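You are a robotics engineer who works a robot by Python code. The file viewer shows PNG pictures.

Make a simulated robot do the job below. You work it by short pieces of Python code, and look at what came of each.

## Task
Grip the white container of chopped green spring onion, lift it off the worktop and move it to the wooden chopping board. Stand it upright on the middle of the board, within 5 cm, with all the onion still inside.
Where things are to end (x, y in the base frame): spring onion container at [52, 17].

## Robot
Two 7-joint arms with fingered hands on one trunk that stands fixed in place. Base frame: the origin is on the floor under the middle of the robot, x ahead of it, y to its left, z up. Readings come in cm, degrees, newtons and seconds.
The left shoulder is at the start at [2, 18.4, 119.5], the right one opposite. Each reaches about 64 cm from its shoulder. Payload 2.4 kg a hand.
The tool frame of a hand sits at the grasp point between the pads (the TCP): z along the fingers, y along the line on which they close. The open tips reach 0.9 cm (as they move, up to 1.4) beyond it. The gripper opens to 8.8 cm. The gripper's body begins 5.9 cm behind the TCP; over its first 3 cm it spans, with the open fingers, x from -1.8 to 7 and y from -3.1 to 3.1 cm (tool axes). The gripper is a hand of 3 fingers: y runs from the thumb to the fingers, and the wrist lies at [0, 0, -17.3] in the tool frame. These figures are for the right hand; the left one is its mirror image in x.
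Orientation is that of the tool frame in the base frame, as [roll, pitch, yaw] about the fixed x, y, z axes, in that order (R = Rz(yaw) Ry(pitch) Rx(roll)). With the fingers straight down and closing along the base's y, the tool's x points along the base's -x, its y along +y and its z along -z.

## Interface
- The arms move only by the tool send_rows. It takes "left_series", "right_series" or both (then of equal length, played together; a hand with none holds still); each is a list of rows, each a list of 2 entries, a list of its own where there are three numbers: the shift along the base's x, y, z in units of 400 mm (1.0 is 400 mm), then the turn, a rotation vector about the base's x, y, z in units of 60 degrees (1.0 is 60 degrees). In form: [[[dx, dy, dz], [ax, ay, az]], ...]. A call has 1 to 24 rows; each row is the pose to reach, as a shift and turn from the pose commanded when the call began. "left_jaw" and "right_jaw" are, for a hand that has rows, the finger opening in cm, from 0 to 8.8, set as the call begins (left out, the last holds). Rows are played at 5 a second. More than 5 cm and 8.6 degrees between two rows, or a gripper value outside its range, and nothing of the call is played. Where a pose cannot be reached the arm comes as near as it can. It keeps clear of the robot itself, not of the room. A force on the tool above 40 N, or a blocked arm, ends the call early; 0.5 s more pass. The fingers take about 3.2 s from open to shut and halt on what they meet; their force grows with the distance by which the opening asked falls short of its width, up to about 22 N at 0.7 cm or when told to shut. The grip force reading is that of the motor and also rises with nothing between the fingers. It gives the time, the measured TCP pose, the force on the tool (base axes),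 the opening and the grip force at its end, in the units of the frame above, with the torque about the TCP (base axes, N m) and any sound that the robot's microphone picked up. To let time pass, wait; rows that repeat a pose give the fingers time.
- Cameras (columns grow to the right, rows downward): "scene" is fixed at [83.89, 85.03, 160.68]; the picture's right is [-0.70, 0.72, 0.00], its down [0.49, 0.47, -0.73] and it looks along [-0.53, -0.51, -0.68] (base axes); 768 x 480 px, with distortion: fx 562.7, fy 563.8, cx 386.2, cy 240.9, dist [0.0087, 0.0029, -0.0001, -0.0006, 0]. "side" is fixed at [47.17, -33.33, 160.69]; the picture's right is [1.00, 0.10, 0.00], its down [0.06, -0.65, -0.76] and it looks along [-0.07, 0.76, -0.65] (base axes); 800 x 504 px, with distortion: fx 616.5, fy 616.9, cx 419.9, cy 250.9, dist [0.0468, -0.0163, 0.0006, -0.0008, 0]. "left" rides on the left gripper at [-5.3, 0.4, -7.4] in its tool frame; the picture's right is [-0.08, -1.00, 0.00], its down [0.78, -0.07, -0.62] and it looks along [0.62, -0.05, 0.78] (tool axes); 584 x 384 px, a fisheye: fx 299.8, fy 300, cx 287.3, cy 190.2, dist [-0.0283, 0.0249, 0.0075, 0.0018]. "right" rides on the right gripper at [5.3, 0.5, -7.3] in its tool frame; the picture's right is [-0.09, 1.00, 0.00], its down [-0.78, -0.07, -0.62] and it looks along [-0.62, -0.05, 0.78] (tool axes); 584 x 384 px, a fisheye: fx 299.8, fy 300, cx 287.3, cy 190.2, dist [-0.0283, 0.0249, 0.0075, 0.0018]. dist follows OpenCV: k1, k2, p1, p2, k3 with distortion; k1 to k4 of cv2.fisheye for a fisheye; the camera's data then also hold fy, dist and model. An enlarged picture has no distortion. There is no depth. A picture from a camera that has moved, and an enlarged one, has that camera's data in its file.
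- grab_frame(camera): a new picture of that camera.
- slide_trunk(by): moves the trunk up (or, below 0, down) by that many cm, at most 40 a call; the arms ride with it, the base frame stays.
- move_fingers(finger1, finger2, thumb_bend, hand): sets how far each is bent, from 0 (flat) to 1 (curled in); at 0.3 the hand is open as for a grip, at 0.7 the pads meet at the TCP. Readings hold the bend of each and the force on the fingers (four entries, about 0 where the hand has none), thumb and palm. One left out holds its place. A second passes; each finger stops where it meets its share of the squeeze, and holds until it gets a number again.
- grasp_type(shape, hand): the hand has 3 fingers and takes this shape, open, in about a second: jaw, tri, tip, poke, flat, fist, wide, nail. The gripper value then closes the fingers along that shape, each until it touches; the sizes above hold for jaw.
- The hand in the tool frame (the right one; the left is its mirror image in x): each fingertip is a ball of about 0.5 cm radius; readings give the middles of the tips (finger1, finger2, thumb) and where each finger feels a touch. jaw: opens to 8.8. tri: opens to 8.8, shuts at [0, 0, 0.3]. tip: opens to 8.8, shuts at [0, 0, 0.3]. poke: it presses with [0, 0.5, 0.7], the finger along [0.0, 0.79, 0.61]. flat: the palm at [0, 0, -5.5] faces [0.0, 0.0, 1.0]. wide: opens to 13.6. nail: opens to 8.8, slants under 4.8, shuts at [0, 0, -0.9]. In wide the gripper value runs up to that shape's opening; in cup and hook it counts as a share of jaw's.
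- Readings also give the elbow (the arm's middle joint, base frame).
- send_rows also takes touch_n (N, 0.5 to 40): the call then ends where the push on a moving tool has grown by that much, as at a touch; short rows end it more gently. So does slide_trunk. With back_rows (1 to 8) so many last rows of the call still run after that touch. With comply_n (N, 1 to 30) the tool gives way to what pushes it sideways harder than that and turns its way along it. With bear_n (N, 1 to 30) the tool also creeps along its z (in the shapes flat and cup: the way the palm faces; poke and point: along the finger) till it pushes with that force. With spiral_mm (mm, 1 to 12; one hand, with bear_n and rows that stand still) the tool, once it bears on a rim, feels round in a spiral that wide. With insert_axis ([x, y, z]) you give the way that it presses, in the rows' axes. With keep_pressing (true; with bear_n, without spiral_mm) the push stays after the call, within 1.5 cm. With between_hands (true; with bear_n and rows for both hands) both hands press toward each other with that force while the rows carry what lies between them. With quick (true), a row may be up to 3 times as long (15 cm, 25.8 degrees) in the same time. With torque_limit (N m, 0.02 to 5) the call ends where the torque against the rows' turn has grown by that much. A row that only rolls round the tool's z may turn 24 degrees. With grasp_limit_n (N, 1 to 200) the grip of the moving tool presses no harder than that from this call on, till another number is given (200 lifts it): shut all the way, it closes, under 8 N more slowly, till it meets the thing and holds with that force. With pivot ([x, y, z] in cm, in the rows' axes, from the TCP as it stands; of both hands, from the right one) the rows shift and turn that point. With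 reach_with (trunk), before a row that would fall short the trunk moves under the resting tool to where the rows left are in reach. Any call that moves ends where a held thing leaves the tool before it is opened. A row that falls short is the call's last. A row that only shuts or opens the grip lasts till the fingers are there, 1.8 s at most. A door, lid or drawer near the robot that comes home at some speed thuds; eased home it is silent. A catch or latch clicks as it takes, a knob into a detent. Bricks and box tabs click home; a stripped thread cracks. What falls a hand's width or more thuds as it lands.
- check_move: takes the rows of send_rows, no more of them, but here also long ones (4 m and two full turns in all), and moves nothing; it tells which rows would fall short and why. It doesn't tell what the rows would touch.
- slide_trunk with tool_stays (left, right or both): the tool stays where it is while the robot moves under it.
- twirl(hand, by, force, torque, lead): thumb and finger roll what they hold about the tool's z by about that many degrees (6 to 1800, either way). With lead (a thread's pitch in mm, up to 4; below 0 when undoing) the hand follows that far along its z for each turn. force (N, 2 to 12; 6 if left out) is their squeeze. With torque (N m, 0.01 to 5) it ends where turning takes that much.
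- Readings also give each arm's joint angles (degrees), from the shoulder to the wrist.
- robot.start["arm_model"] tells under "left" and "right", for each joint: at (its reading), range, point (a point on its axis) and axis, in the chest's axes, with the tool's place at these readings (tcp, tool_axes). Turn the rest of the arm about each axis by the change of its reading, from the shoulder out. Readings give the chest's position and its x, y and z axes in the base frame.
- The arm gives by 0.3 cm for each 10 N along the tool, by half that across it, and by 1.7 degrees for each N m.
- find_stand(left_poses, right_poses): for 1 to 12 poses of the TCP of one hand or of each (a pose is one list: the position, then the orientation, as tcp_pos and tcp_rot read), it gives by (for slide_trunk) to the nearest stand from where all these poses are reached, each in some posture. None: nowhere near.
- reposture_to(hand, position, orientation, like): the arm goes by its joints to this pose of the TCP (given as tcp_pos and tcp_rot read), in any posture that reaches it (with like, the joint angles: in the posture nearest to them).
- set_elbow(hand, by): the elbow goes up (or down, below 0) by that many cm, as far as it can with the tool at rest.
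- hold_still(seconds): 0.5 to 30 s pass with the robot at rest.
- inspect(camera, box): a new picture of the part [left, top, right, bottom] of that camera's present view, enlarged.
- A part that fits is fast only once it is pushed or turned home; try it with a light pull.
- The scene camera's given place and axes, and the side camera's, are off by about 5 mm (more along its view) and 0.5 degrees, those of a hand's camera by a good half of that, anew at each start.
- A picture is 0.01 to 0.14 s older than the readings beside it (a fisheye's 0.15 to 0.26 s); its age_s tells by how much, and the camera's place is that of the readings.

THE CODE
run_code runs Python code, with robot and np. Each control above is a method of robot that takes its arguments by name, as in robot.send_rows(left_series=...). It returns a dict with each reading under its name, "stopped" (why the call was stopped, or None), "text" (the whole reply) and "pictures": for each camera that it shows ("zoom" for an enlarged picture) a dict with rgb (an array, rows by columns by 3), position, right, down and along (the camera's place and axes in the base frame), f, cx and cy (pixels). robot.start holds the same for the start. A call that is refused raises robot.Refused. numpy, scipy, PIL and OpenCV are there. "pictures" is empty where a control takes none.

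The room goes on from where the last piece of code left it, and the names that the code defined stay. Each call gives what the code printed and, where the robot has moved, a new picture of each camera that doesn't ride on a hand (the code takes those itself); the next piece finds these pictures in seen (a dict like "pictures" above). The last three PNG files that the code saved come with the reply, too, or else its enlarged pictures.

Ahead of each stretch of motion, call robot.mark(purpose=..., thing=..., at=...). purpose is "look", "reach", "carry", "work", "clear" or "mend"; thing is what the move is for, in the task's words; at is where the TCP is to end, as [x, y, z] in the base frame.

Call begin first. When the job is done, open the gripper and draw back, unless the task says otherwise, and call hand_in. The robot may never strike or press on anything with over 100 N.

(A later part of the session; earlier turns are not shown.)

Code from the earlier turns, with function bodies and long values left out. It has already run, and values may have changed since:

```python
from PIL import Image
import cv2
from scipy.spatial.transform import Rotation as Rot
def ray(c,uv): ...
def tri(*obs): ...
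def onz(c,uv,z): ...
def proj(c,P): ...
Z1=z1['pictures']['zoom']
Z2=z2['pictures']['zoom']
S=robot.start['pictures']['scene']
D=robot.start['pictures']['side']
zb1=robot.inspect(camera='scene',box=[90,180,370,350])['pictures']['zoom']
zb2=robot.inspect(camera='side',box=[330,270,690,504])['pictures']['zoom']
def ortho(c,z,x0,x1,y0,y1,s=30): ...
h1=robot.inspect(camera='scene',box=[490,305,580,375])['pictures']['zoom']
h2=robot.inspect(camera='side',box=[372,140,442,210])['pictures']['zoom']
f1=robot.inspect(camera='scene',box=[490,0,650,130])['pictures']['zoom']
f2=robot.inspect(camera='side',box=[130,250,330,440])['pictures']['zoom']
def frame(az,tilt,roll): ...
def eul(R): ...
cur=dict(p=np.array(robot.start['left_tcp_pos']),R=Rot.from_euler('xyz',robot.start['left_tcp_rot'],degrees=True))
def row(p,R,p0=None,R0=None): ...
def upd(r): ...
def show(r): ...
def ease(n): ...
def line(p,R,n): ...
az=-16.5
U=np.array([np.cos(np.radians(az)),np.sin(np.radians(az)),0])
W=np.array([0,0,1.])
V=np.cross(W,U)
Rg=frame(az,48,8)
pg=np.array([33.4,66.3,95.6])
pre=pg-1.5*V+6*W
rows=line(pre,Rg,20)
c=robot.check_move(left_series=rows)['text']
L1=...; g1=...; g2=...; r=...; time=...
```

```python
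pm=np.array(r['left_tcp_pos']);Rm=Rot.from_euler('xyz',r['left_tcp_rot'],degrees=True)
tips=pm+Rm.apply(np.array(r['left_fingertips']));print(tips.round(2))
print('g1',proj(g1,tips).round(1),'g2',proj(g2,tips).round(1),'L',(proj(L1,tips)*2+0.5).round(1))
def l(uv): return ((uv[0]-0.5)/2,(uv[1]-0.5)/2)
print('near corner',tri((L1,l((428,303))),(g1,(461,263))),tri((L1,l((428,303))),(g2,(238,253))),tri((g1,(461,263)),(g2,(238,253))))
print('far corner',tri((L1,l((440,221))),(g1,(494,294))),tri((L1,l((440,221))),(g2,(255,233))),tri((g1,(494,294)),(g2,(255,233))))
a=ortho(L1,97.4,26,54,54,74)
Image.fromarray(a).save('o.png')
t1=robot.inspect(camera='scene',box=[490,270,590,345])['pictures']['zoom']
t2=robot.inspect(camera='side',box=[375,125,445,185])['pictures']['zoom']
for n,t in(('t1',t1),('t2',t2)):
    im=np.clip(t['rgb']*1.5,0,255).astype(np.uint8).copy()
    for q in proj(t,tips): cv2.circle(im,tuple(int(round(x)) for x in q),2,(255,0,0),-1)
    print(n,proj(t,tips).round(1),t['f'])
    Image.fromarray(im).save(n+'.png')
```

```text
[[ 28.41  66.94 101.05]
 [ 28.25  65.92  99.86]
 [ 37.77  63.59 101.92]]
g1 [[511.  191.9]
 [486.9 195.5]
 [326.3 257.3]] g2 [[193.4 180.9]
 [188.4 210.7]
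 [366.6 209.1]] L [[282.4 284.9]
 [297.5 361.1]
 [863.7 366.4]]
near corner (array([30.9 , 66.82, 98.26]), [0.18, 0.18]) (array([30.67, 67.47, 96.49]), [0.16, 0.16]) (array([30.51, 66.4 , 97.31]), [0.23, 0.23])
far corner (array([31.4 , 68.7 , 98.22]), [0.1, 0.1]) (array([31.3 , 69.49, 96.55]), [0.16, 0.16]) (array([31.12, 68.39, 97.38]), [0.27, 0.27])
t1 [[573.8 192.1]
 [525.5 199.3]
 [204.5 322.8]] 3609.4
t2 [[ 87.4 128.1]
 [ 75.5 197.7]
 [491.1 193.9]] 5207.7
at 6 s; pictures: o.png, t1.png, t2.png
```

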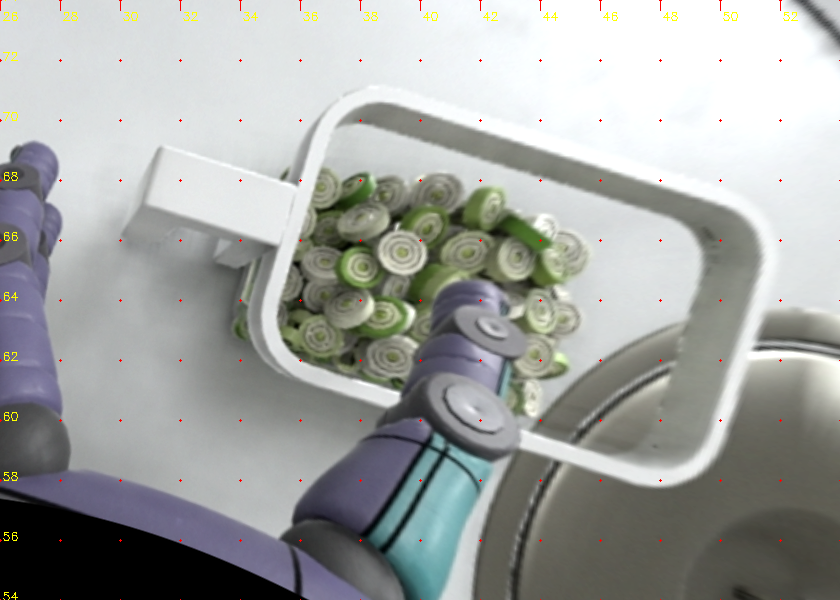

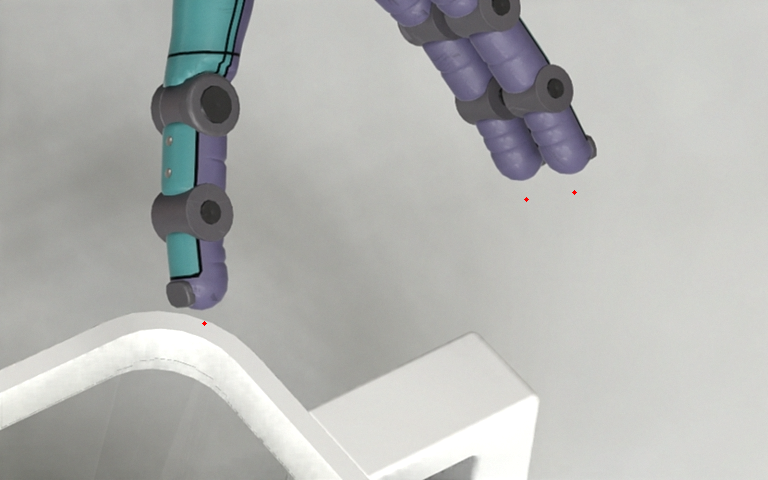

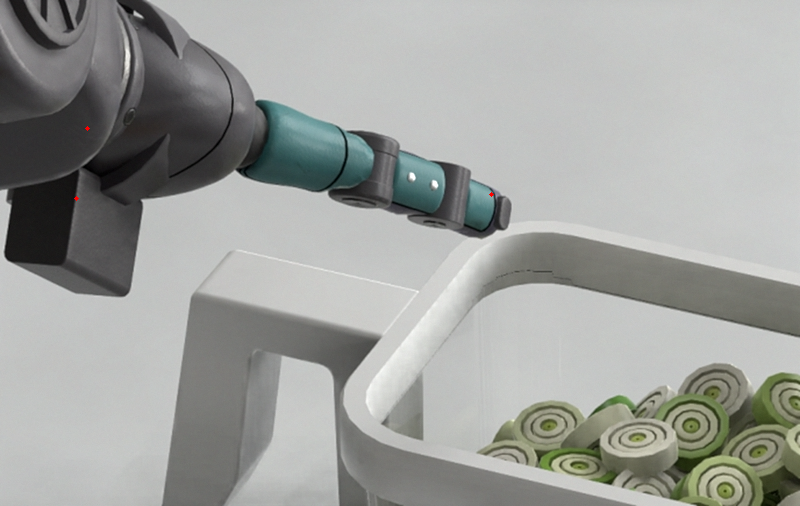

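```python
def corr(c,P,uvs):
    sh=[]
    for p_,uv in zip(P,uvs):
        o,d=ray(c,uv);e=(p_-o)-d*((p_-o)@d);sh.append(e)
    return np.mean(sh,0)
dS=corr(t1,tips,[(567,150),(518,157),(203,285)]);dD=corr(t2,tips[2:],[(477,213)]);dL=corr(L1,tips,[l((268,280)),l((287,357)),l((860,362))])
print(dS,dD,dL)
def C(c,d): c=dict(c);c['position']=np.array(c['position'])+d;return c
T1,T2,LL=C(t1,dS),C(t2,dD),C(L1,dL)
n=tri((LL,l((428,303))),(T1,(473,331)),(T2,(193,295)));f=tri((LL,l((440,221))),(T1,(540,397)),(T2,(234,249)))
print(n,f)
print(tri((T1,(473,331)),(T2,(193,295))),tri((T1,(540,397)),(T2,(234,249))))
hz=(n[0][2]+f[0][2])/2;he=(n[0]+f[0])/2
def loc(p): p=np.array(p)-he;return np.array([p@U,p@V,p[2]+hz]).round(2)
for nm,uv,z in [('h near root',(633,328),hz),('h far root',(636,245),hz),('rim out',(638,286),hz+.3),('rim in',(657,286),hz+.3),('rim far out',(800,152),hz+.3),('rim far out2',(980,213),hz+.3),('rim near in',(760,487),hz+.3),('rim near in2',(980,490),hz+.3),('rim end',(1043,350),hz+.3)]:
    print(nm,loc(onz(LL,l(uv),z)))
Z1c,Z2c=C(Z1,dS),C(Z2,dD)
for nm,o in [('leg bottom',((LL,l((403,355))),(Z2c,(155,257)))),('onion a',((LL,l((781,311))),(Z1c,(405,227)),(Z2c,(392,219)))),('onion b',((LL,l((740,338))),(Z1c,(411,206)))),('onion c',((LL,l((727,279))),(Z2c,(347,211))))]:
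    p_,e=tri(*o);print(nm,loc(p_),e)
print('he',he,'planned',loc(pg),'tips now',[loc(t) for t in tips])
a=ortho(Z1c,hz+.3,28,54,54,74);b=ortho(Z2c,hz+.3,28,54,54,74);c_=ortho(LL,hz+.3,28,54,54,74)
Image.fromarray(np.vstack([np.hstack([a,b]),np.hstack([c_,((a.astype(int)+b)//2).astype(np.uint8)])])).save('o.png')
Sc,Dc=C(zb1,dS),C(zb2,dD)
print('board marks',tri((Sc,(617,112)),(Dc,(122,214))),tri((Sc,(529,125)),(Dc,(190,260))))
print('bottom corner',tri((Z1c,(258,418)),(Z2c,(603,325))))
```

```text
[ 0.42793684  0.53435434 -0.56153105] [0.28009827 0.24141453 0.34896534] [ 0.14185658 -0.09705935 -0.04631313]
(array([30.96, 67.09, 97.25]), [0.07, 0.07, 0.03]) (array([31.58, 69.09, 97.26]), [0.03, 0.02, 0.02])
(array([30.96, 67.03, 97.25]), [0.03, 0.03]) (array([31.6 , 69.08, 97.27]), [0.0, 0.0])
h near root [ 4.7  -1.05 97.26]
h far root [ 4.72  1.05 97.26]
rim out [ 4.69 -0.11 97.56]
rim in [ 5.170e+00 -4.000e-02  9.756e+01]
rim far out [ 9.56  4.81 97.56]
rim far out2 [17.47  4.81 97.56]
rim near in [ 7.96 -4.62 97.56]
rim near in2 [16.15 -4.7  97.56]
rim end [20.32  0.2  97.56]
leg bottom [-1.13 -0.95 90.86] [0.01, 0.01]
onion a [10.2   0.72 94.82] [0.06, 0.08, 0.06]
onion b [ 9.02 -0.22 94.39] [0.1, 0.1]
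onion c [ 8.05  1.25 94.69] [0.4, 0.4]
he [31.27  68.09  97.255] planned [ 2.55 -1.11 95.6 ] tips now [array([ -2.41,  -1.91, 101.05]), array([-2.28, -2.94, 99.86]), array([  7.52,  -2.47, 101.92])]
board marks (array([36.72, 20.92, 92.6 ]), [0.03, 0.03]) (array([41.55, 17.73, 92.59]), [0.08, 0.08])
bottom corner (array([51.01, 65.54, 89.89]), [0.11, 0.11])
at 6 s; pictures: o.png
```

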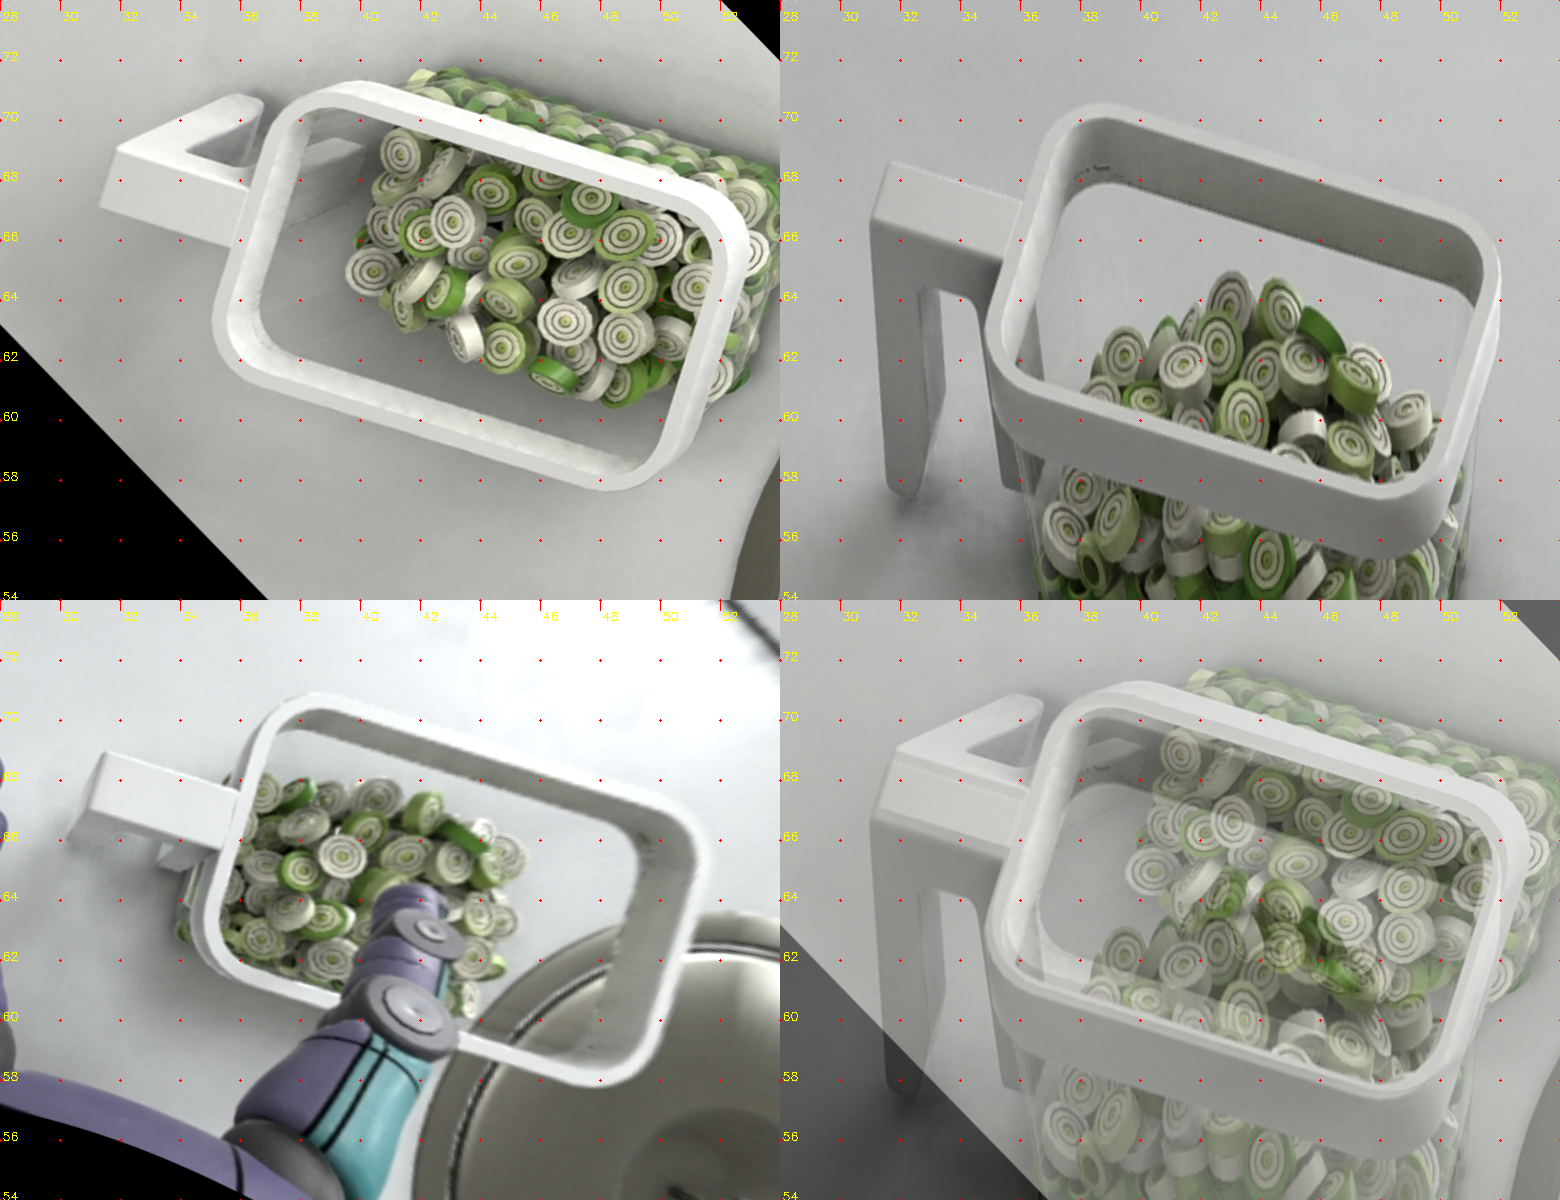

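```python
pg=he+2.42*U-0.5*V;pg[2]=96.1
rows=line(pg,Rg,8)
c=robot.check_move(left_series=rows)['text'];print(pg,c)
if c.startswith('every row'):
    robot.mark(purpose='reach',thing='spring onion container',at=pg.round(1).tolist())
    r=robot.send_rows(left_series=rows,left_jaw=7.8,touch_n=4);show(r)
    cur['p']=pg.copy()
    time.sleep(0.3)
    pm=np.array(r['left_tcp_pos']);Rm=Rot.from_euler('xyz',r['left_tcp_rot'],degrees=True)
    tips=pm+Rm.apply(np.array(r['left_fingertips']));print([loc(t) for t in tips])
    def pics(b1,b2):
        L=robot.grab_frame(camera='left')['pictures']['left']
        Image.fromarray(L['rgb']).resize((1168,768),Image.LANCZOS).save('l.png')
        a=robot.inspect(camera='scene',box=b1)['pictures']['zoom']
        b=robot.inspect(camera='side',box=b2)['pictures']['zoom']
        Image.fromarray(np.clip(a['rgb']*1.3,0,255).astype(np.uint8)).save('g1.png');Image.fromarray(np.clip(b['rgb']*1.5,0,255).astype(np.uint8)).save('g2.png')
        return L,a,b
    P2=pics([400,280,600,445],[350,110,510,240])
```

```text
[33.44833609 66.923273   96.1       ] every row is in reach
left fingertips at the last pose, as now bent (base frame): [[28.9, 69.0, 95.9], [28.7, 68.0, 94.7], [38.2, 65.7, 96.6]]
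{'stopped': None, 'clock': 9.1, 'left_tcp_pos': [33.36, 67.01, 96.21], 'left_tcp_rot': [-167.9, 47.5, -97.9], 'left_force': [0.7, -0.3, -0.1], 'left_torque': [0.02, 0.03, 0.01], 'left_opening': 7.7, 'left_grasp_force': 0.1, 'left_shape': 'jaw', 'left_bend': [0.35, 0.35, 0.36], 'left_finger forces': [0.1, 0.0, 0.0, 0.1, 0.1, 0.1], 'left_fingertips': [[-0.82, 4.41, 0.41], [0.78, 4.34, 0.46], [0.02, -4.43, 0.18]], 'left_joint angles': [93.8, 36.5, -71.9, 39.8, 83.8, -31.7, 85.6], 'left_elbow': [19.57, 34.91, 111.05], 'right_tcp_pos': [27.34, 2.16, 106.06], "left joints allow a turn about the tool's z of": [260.0, -80.0], 'chest position': [0.01, 0.06, 110.4]}
[array([-2.1 ,  0.44, 95.92]), array([-1.86, -0.59, 94.72]), array([ 6.72, -0.35, 96.7 ])]
at 9 s; pictures: scene, side, l.png, g1.png, g2.png
```

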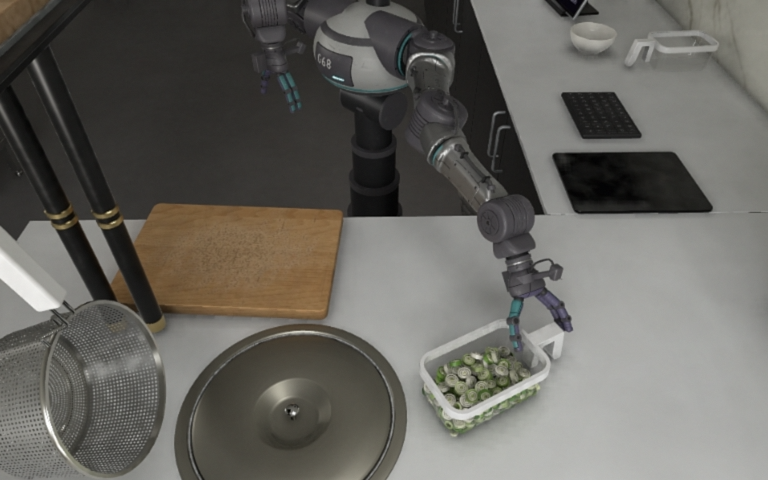

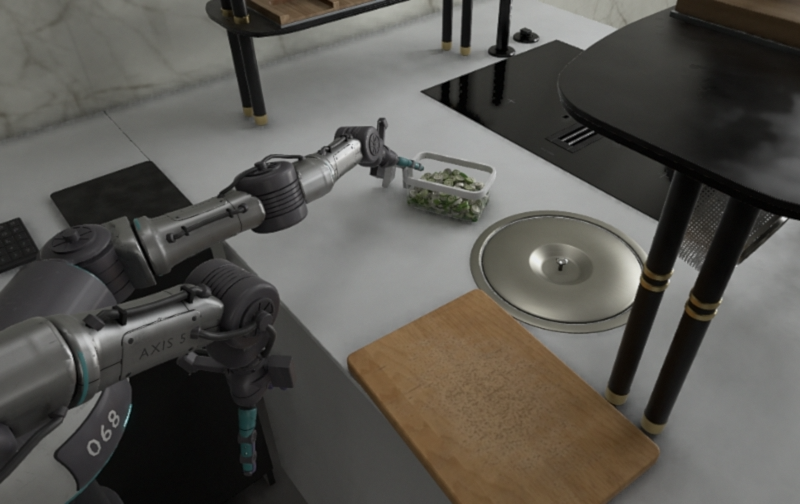

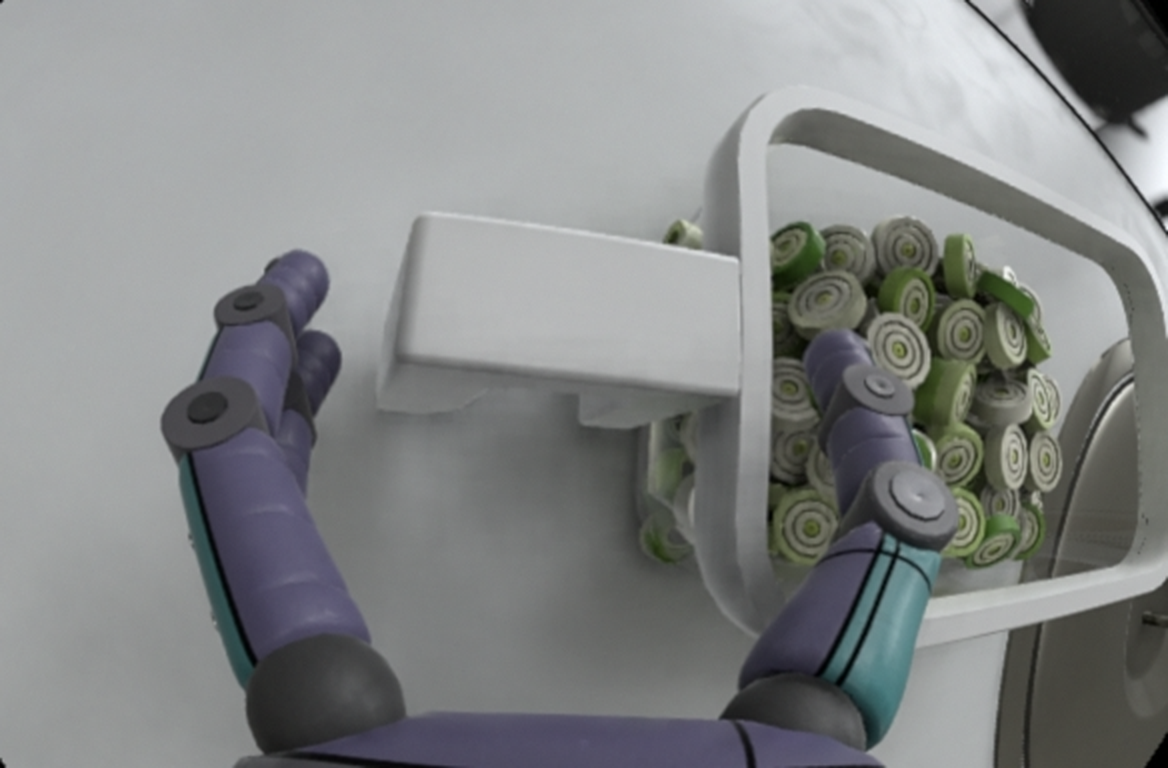

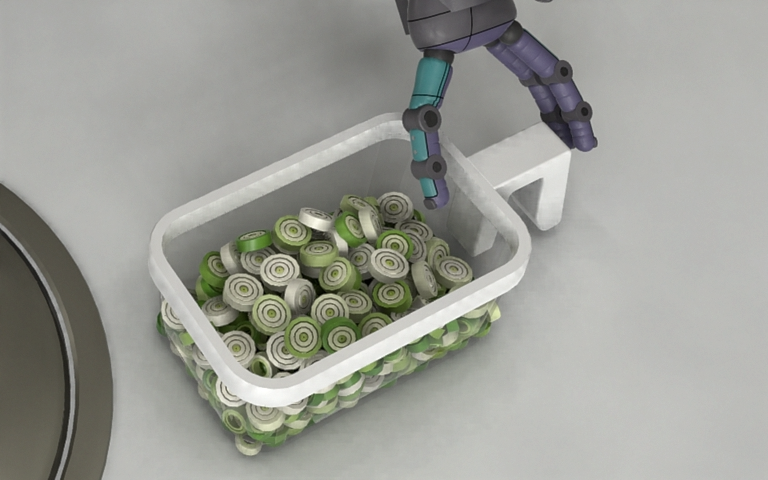

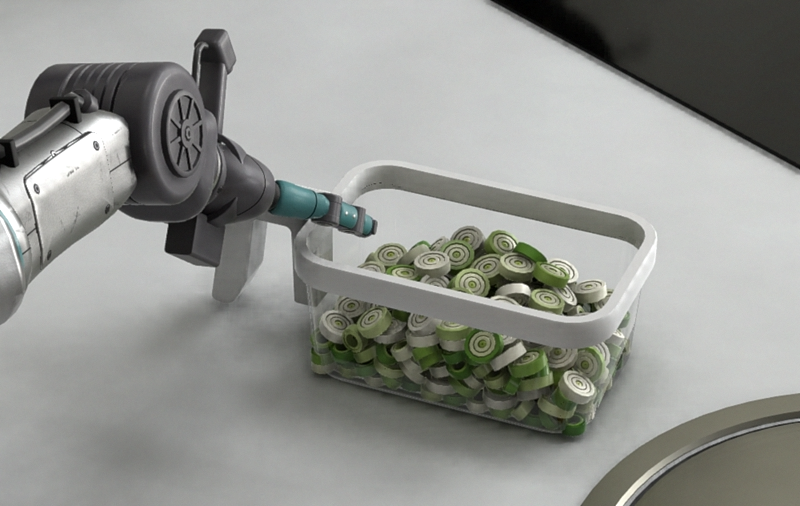

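```python
p2=pg+0.2*V-0.55*W+0.1*U
robot.mark(purpose='reach',thing='spring onion container',at=p2.round(1).tolist())
rows=[row(pg+(p2-pg)*0.7,Rg)]+[row(p2,Rg)]*7
r=robot.send_rows(left_series=rows,left_jaw=3.5);print(r['text'])
cur['p']=p2.copy()
def tipsloc(r):
    pm=np.array(r['left_tcp_pos']);Rm=Rot.from_euler('xyz',r['left_tcp_rot'],degrees=True)
    return [loc(t) for t in pm+Rm.apply(np.array(r['left_fingertips']))]
print(tipsloc(r));rgrip=r
P3=pics([400,280,600,445],[350,110,510,240])
```

```text
clock: 10.7
left_tcp_pos: [33.48, 67.15, 95.73]
left_tcp_rot: [-168.4, 47.6, -98.0]
left_force: [1.0, 1.5, 1.5]
left_mean force: [0.27, 0.29, 0.26]
left_torque: [0.07, 0.13, 0.06]
left_opening: 5.2
left_grasp_force: 22.2
left_shape: jaw
left_bend: [0.48, 0.44, 0.47]
left_finger forces: [10.5, 11.3, 0.0, 0.1, 23.2, 0.0]
left_fingertips: [[-0.79, 3.11, 0.38], [0.85, 3.39, 0.4], [0.0, -3.2, 0.26]]
left_touch: [[-0.65, 2.77, 0.37], [0.82, 3.06, 0.43], [0.0, -2.92, 0.32]]
left_joint angles: [91.8, 37.6, -72.1, 37.0, 82.9, -31.8, 88.4]
left_elbow: [19.56, 35.01, 110.27]
right_tcp_pos: [27.35, 2.17, 106.05]
right_tcp_rot: [-180.0, 0.0, -179.8]
right_force: [-0.1, -0.2, -0.5]
right_mean force: [0.22, 0.25, 0.01]
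right_torque: [-0.02, 0.0, 0.04]
right_opening: 8.81
right_grasp_force: 0.0
right_shape: jaw
right_bend: [0.3, 0.3, 0.3]
right_finger forces: [0.1, 0.1, 0.0, 0.0, 0.0, 0.1]
right_fingertips: [[0.74, 4.82, 0.28], [-0.79, 4.95, 0.41], [0.01, -5.04, 0.32]]
right_joint angles: [147.6, -0.9, 54.2, 94.4, -27.6, -67.2, -28.9]
right_elbow: [16.35, -15.75, 130.06]
left joints allow a turn about the tool's z of: [260.0, -80.0]
trunk travel left (down, up): [-31.8, 51.2]
chest position: [0.02, 0.07, 110.4]
chest axes: [[1.0, -0.0001, -0.0004], [0.0001, 1.0, -0.0003], [0.0004, 0.0003, 1.0]]
[array([-0.74,  0.54, 95.64]), array([-0.85, -0.54, 94.38]), array([ 5.580e+00, -9.000e-02,  9.599e+01])]
at 11 s; pictures: scene, side, l.png, g1.png, g2.png
```

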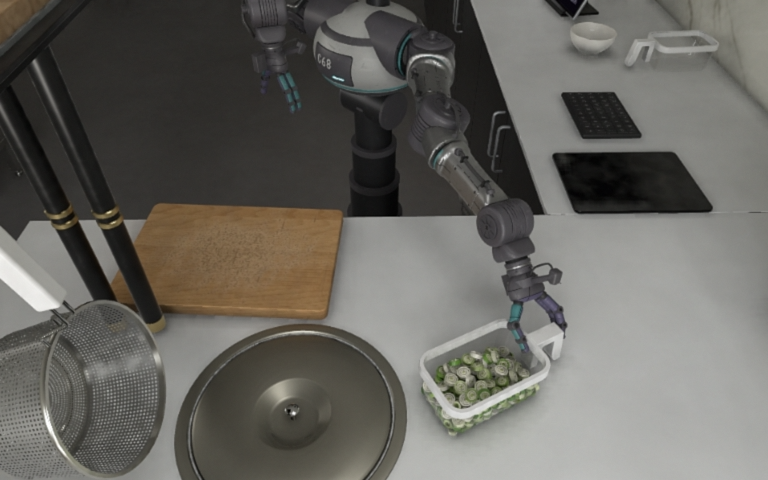

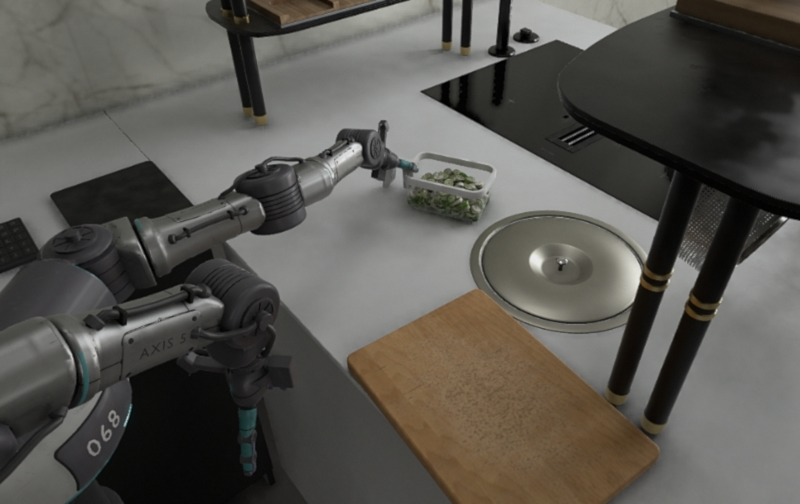

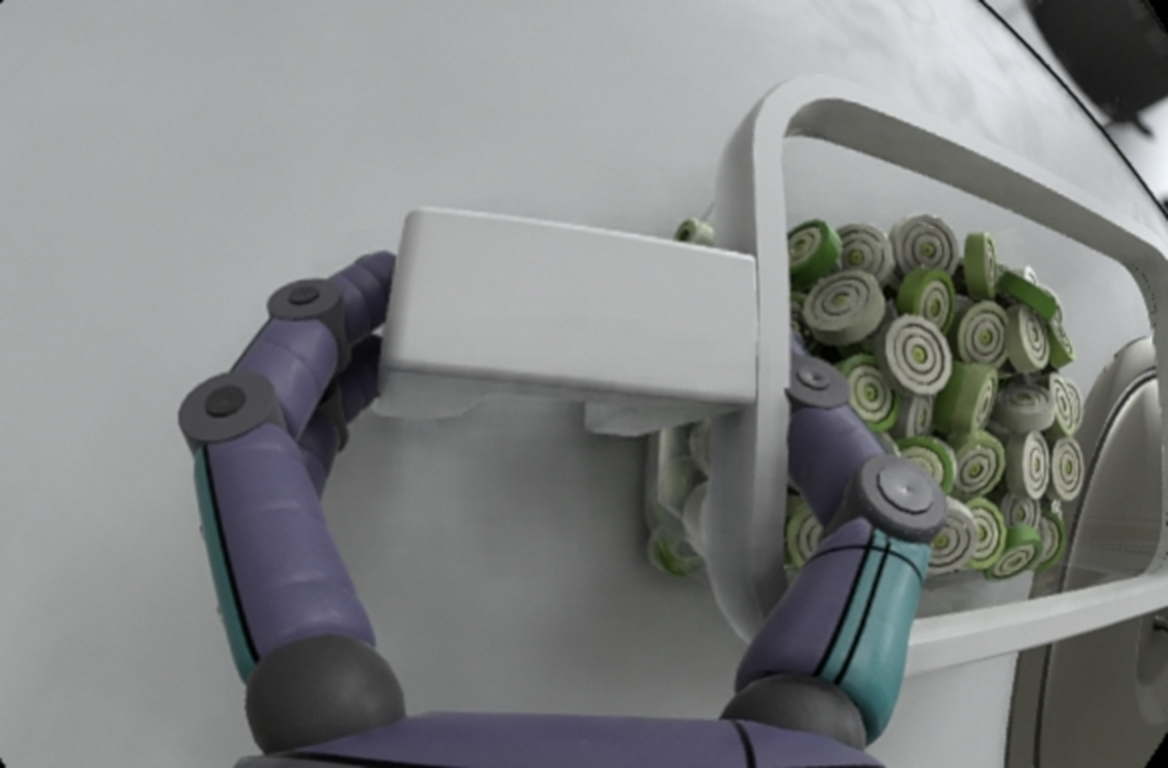

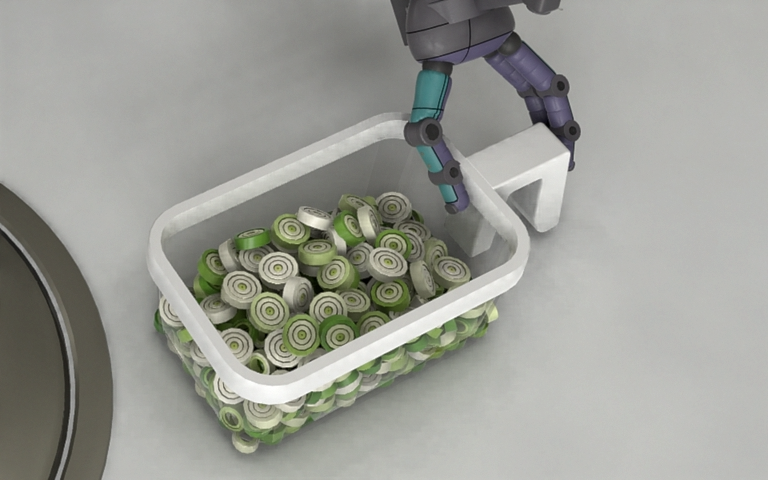

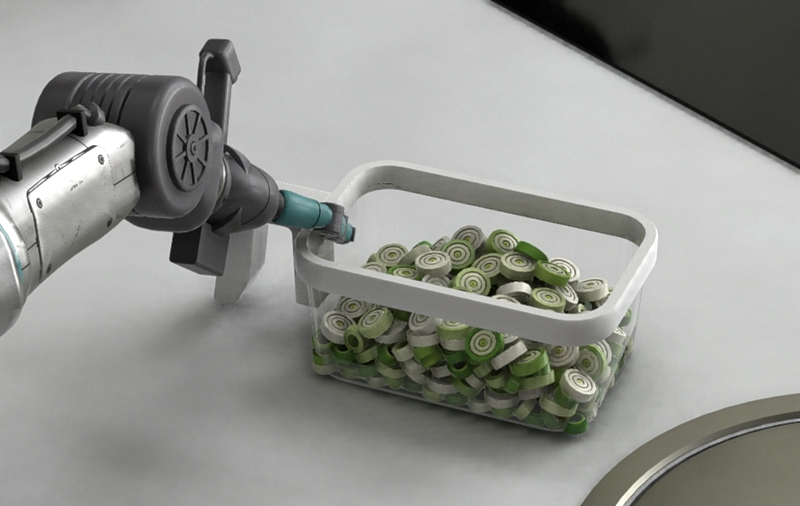

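```python
cen=he+12.8*U;off=cen-p2;off[2]=0
dyaw=Rot.from_euler('z',-33,degrees=True)
pf=np.array([52,17,0.])-dyaw.apply(off);pf[2]=p2[2]+2.4;Rf=dyaw*Rg
print(pf)
robot.mark(purpose='carry',thing='spring onion container',at=pf.round(1).tolist())
p3=p2+3.0*W-0.3*V
rows=line(p3,Rg,7);rows+=[rows[-1]]*2
r=robot.send_rows(left_series=rows);show(r);cur['p']=p3.copy()
P4=pics([400,270,600,435],[350,100,510,230])
```

```text
[45.09555227 24.62213891 97.95      ]
{'stopped': None, 'clock': 12.6, 'left_tcp_pos': [33.33, 66.64, 98.6], 'left_tcp_rot': [-167.9, 47.4, -97.7], 'left_force': [0.6, -0.1, -2.5], 'left_mean force': [0.02, -0.27, -2.98], 'left_torque': [0.06, 0.26, 0.0], 'left_opening': 5.15, 'left_grasp_force': 22.1, 'left_shape': 'jaw', 'left_bend': [0.48, 0.44, 0.47], 'left_finger forces': [10.3, 12.2, 0.0, 0.0, 23.0, 0.0], 'left_fingertips': [[-0.79, 3.11, 0.38], [0.85, 3.39, 0.4], [0.0, -3.2, 0.26]], 'left_touch': [[-0.61, 2.66, 0.36], [0.76, 3.02, 0.35], [0.0, -2.91, 0.31]], 'left_joint angles': [98.5, 35.3, -74.1, 42.0, 81.5, -33.9, 85.3], 'left_elbow': [20.29, 34.22, 112.11], 'right_tcp_pos': [27.35, 2.19, 106.05], "left joints allow a turn about the tool's z of": [310.0, -80.0], 'chest position': [0.02, 0.09, 110.4]}
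at 13 s; pictures: scene, side, l.png, g1.png, g2.png
```

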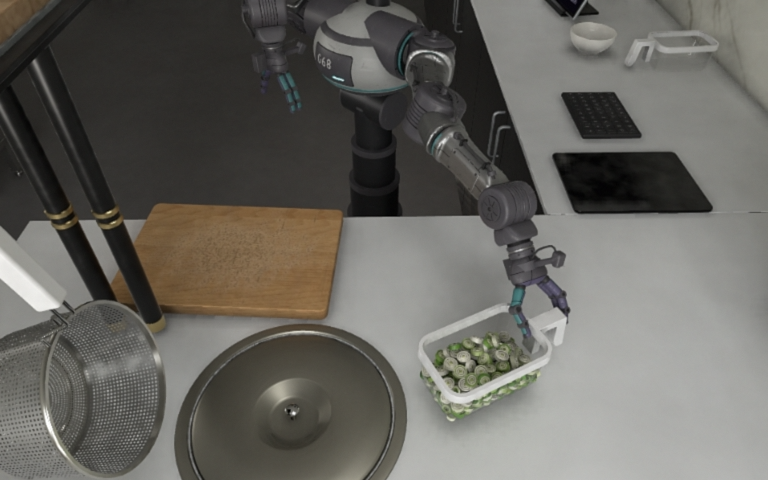

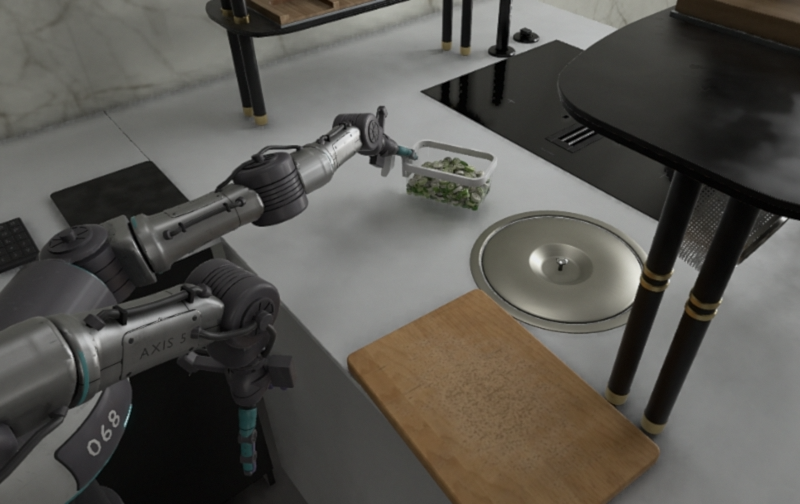

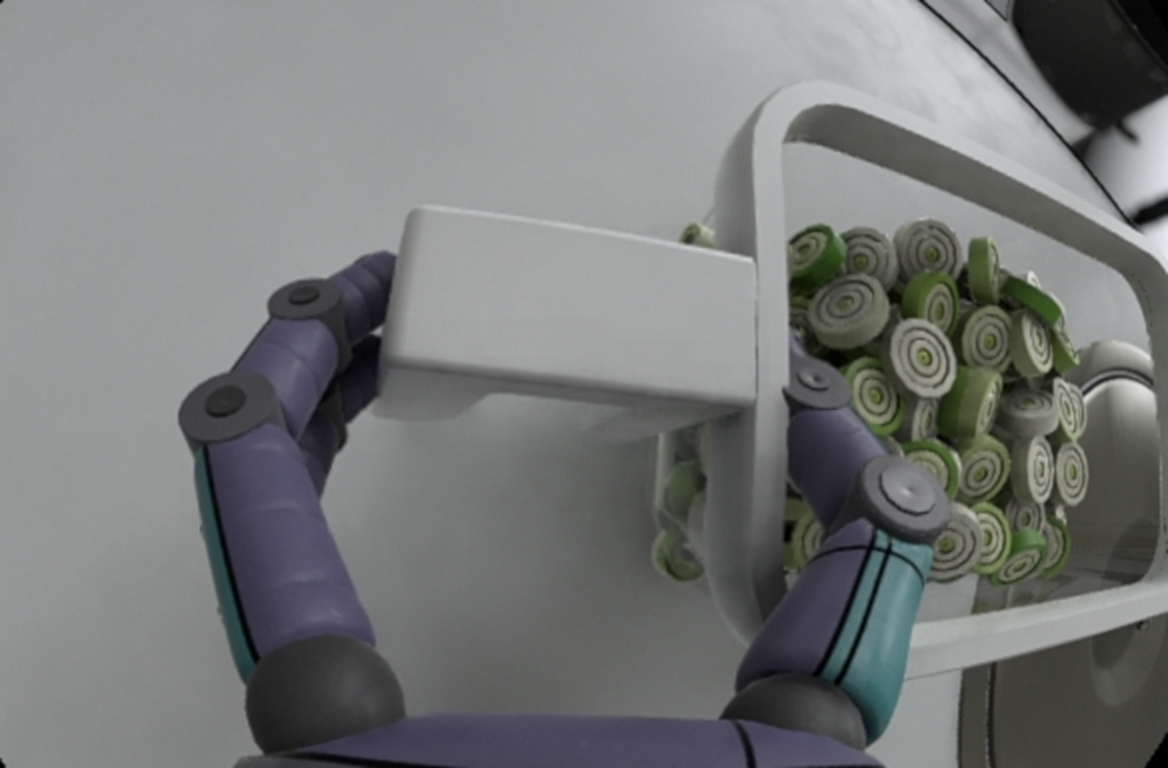

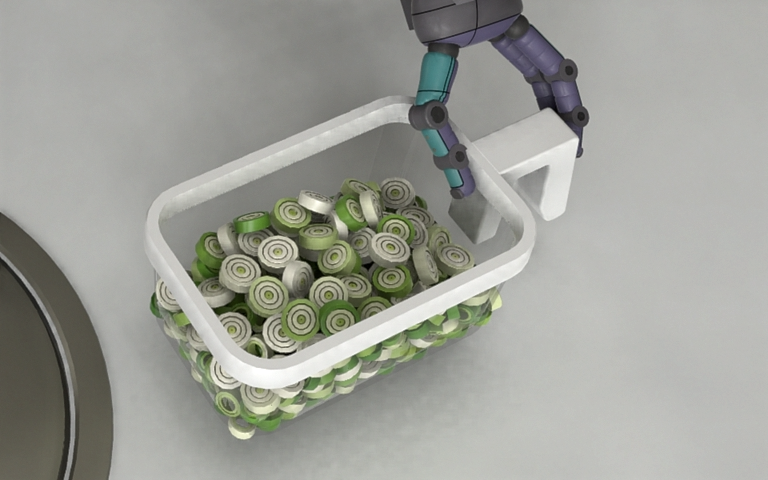

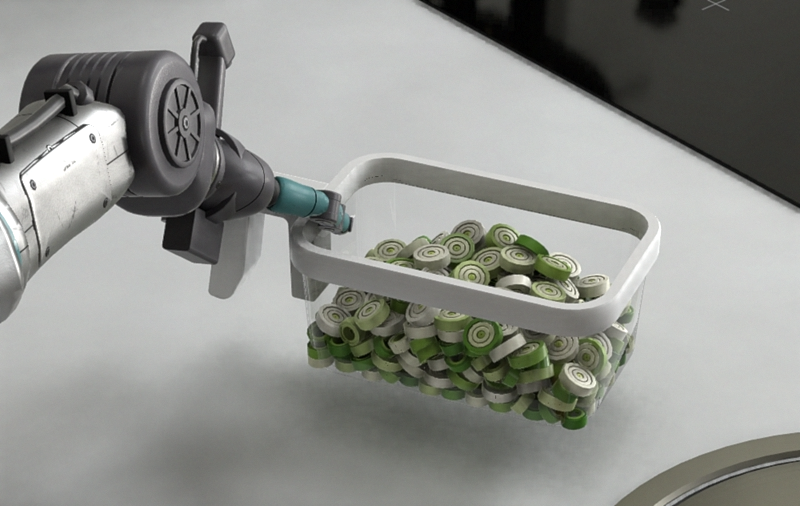

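```python
p4=pf.copy();p4[2]=p2[2]+4.2
n=24;t=np.arange(1,n+1)/n;s=ease(n)
rows=[]
for ti,si in zip(t,s):
    p=p3+(p4-p3)*si+W*3.2*np.sin(np.pi*ti)**1.5 if ti<1 else p4
    rows.append(row(p,Rot.from_euler('z',-33*si,degrees=True)*Rg))
c=robot.check_move(left_series=rows)['text'];print(c)
c2=robot.check_move(left_series=[row(p4,Rf),row(pf-0.7*W,Rf)])['text'];print(c2)
if c.startswith('every row') and c2.startswith('every row'):
    r=robot.send_rows(left_series=rows);show(r);cur['p']=p4.copy();cur['R']=Rf
    P5=pics([110,140,370,340],[360,250,680,480])
```

```text
every row is in reach
left fingertips at the last pose, as now bent (base frame): [[43.7, 27.4, 99.7], [42.7, 26.9, 98.5], [47.2, 22.3, 100.0]]
every row is in reach
left fingertips at the last pose, as now bent (base frame): [[43.7, 27.4, 97.2], [42.7, 26.9, 96.0], [47.2, 22.3, 97.5]]
{'stopped': None, 'clock': 18.3, 'left_tcp_pos': [44.84, 24.6, 99.72], 'left_tcp_rot': [-168.1, 47.4, -130.6], 'left_force': [0.5, 1.3, -2.8], 'left_torque': [0.21, 0.16, 0.01], 'left_opening': 5.15, 'left_grasp_force': 21.8, 'left_shape': 'jaw', 'left_bend': [0.48, 0.44, 0.47], 'left_finger forces': [10.3, 11.9, 0.0, 0.1, 23.0, 0.1], 'left_fingertips': [[-0.79, 3.11, 0.38], [0.85, 3.39, 0.4], [0.0, -3.2, 0.26]], 'left_touch': [[-0.68, 2.86, 0.35], [0.73, 3.06, 0.47], [-0.05, -2.91, 0.26]], 'left_joint angles': [141.1, -7.7, -4.2, 105.3, 76.9, 19.6, 55.7], 'left_elbow': [18.94, 15.5, 127.51], 'right_tcp_pos': [27.35, 2.16, 106.05], "left joints allow a turn about the tool's z of": [270.0, -140.0], 'chest position': [0.03, 0.06, 110.43]}
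at 18 s; pictures: scene, side, l.png, g1.png, g2.png
```

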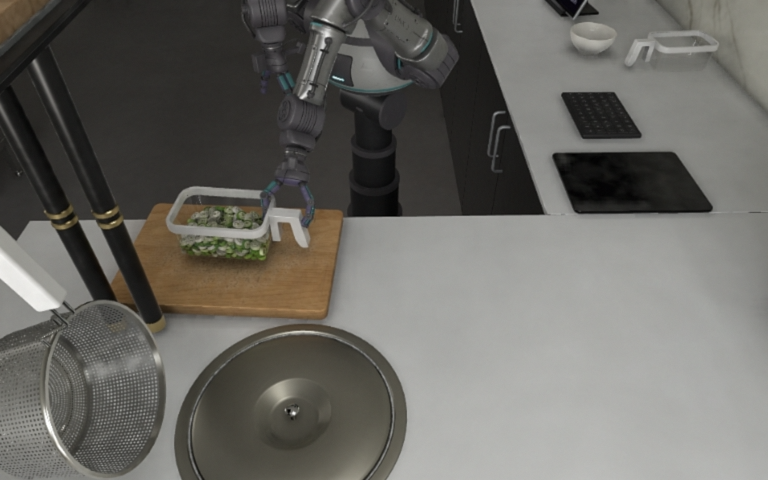

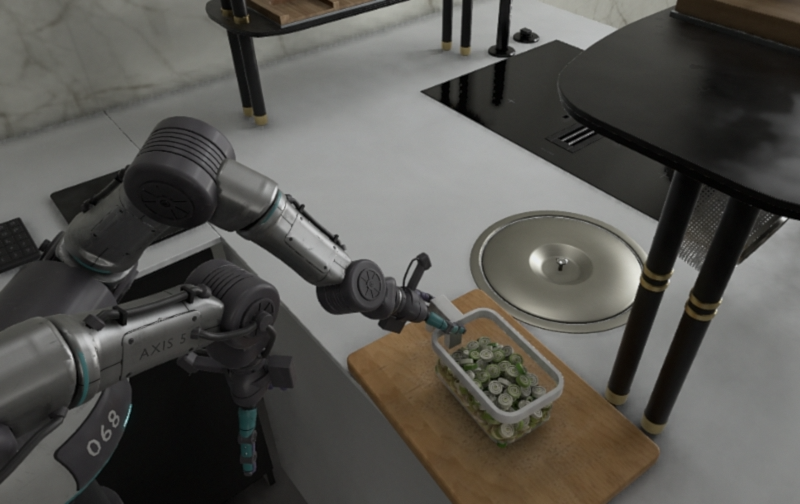

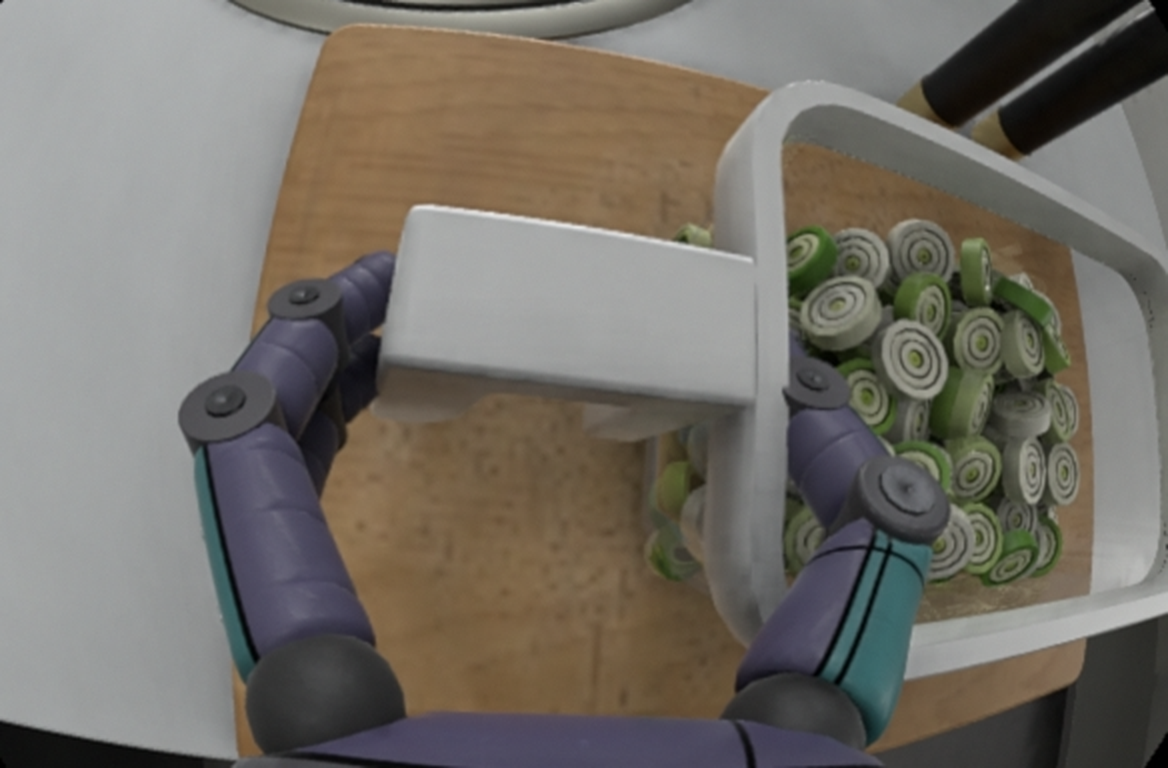

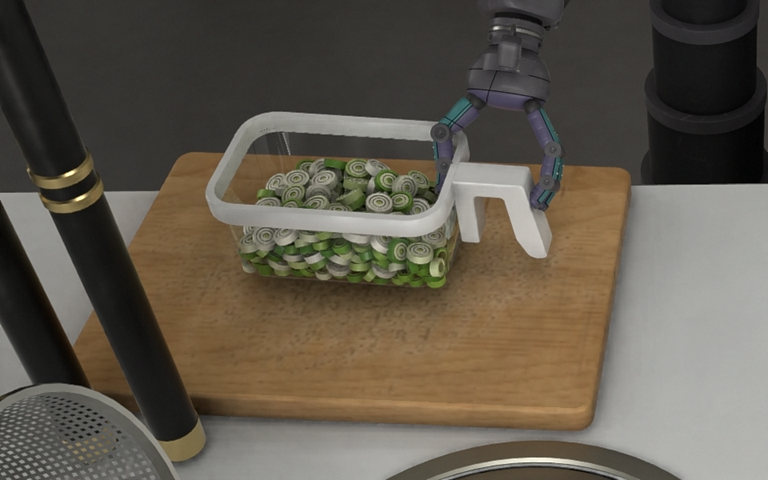

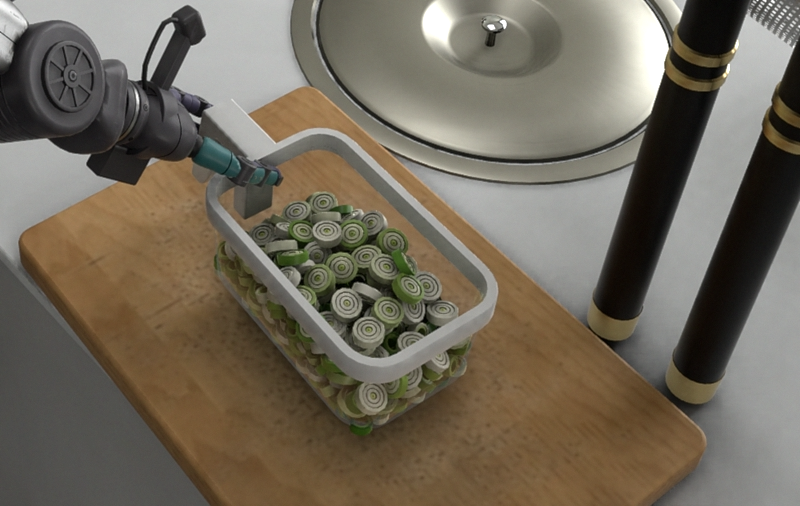

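```python
d=np.array([0.2,0.2,-2.8])
rows=[[(d*k/14/40).tolist(),[0,0,0]] for k in range(1,15)]
r=robot.send_rows(left_series=rows,touch_n=3);show(r);print(r['text'][:300])
P6=pics([110,140,370,340],[360,250,680,480])
```

```text
{'stopped': "stopped in row 12 (left hand): the force on the tool changed by as much as was asked; the commanded pose now lies on the row's line, as far along as the tool got", 'clock': 21.2, 'left_tcp_pos': [45.06, 24.72, 97.89], 'left_tcp_rot': [-167.9, 47.4, -130.4], 'left_force': [-0.6, -0.4, -0.9], 'left_torque': [0.17, 0.13, 0.03], 'left_opening': 5.15, 'left_grasp_force': 21.5, 'left_shape': 'jaw', 'left_bend': [0.48, 0.44, 0.47], 'left_finger forces': [10.8, 11.6, 0.1, 0.0, 23.2, 0.0], 'left_fingertips': [[-0.79, 3.11, 0.38], [0.85, 3.39, 0.4], [0.0, -3.2, 0.26]], 'left_touch': [[-0.73, 2.86, 0.37], [0.77, 3.1, 0.47], [-0.06, -2.91, 0.34]], 'left_joint angles': [137.5, -5.4, -2.7, 104.7, 69.4, 22.7, 62.1], 'left_elbow': [20.21, 16.35, 126.21], 'right_tcp_pos': [27.34, 2.15, 106.05], "left joints allow a turn about the tool's z of": [280.0, -150.0], 'chest position': [0.02, 0.05, 110.43]}
clock: 21.2
left_tcp_pos: [45.06, 24.72, 97.89]
left_tcp_rot: [-167.9, 47.4, -130.4]
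left_force: [-0.6, -0.4, -0.9]
left_torque: [0.17, 0.13, 0.03]
left_opening: 5.15
left_grasp_force: 21.5
left_shape: jaw
left_bend: [0.48, 0.44, 0.47]
left_finger forces: [10.8, 11.6, 0.1, 0.0, 23.2, 0.0]
left_finge
at 21 s; pictures: scene, side, l.png, g1.png, g2.png
```

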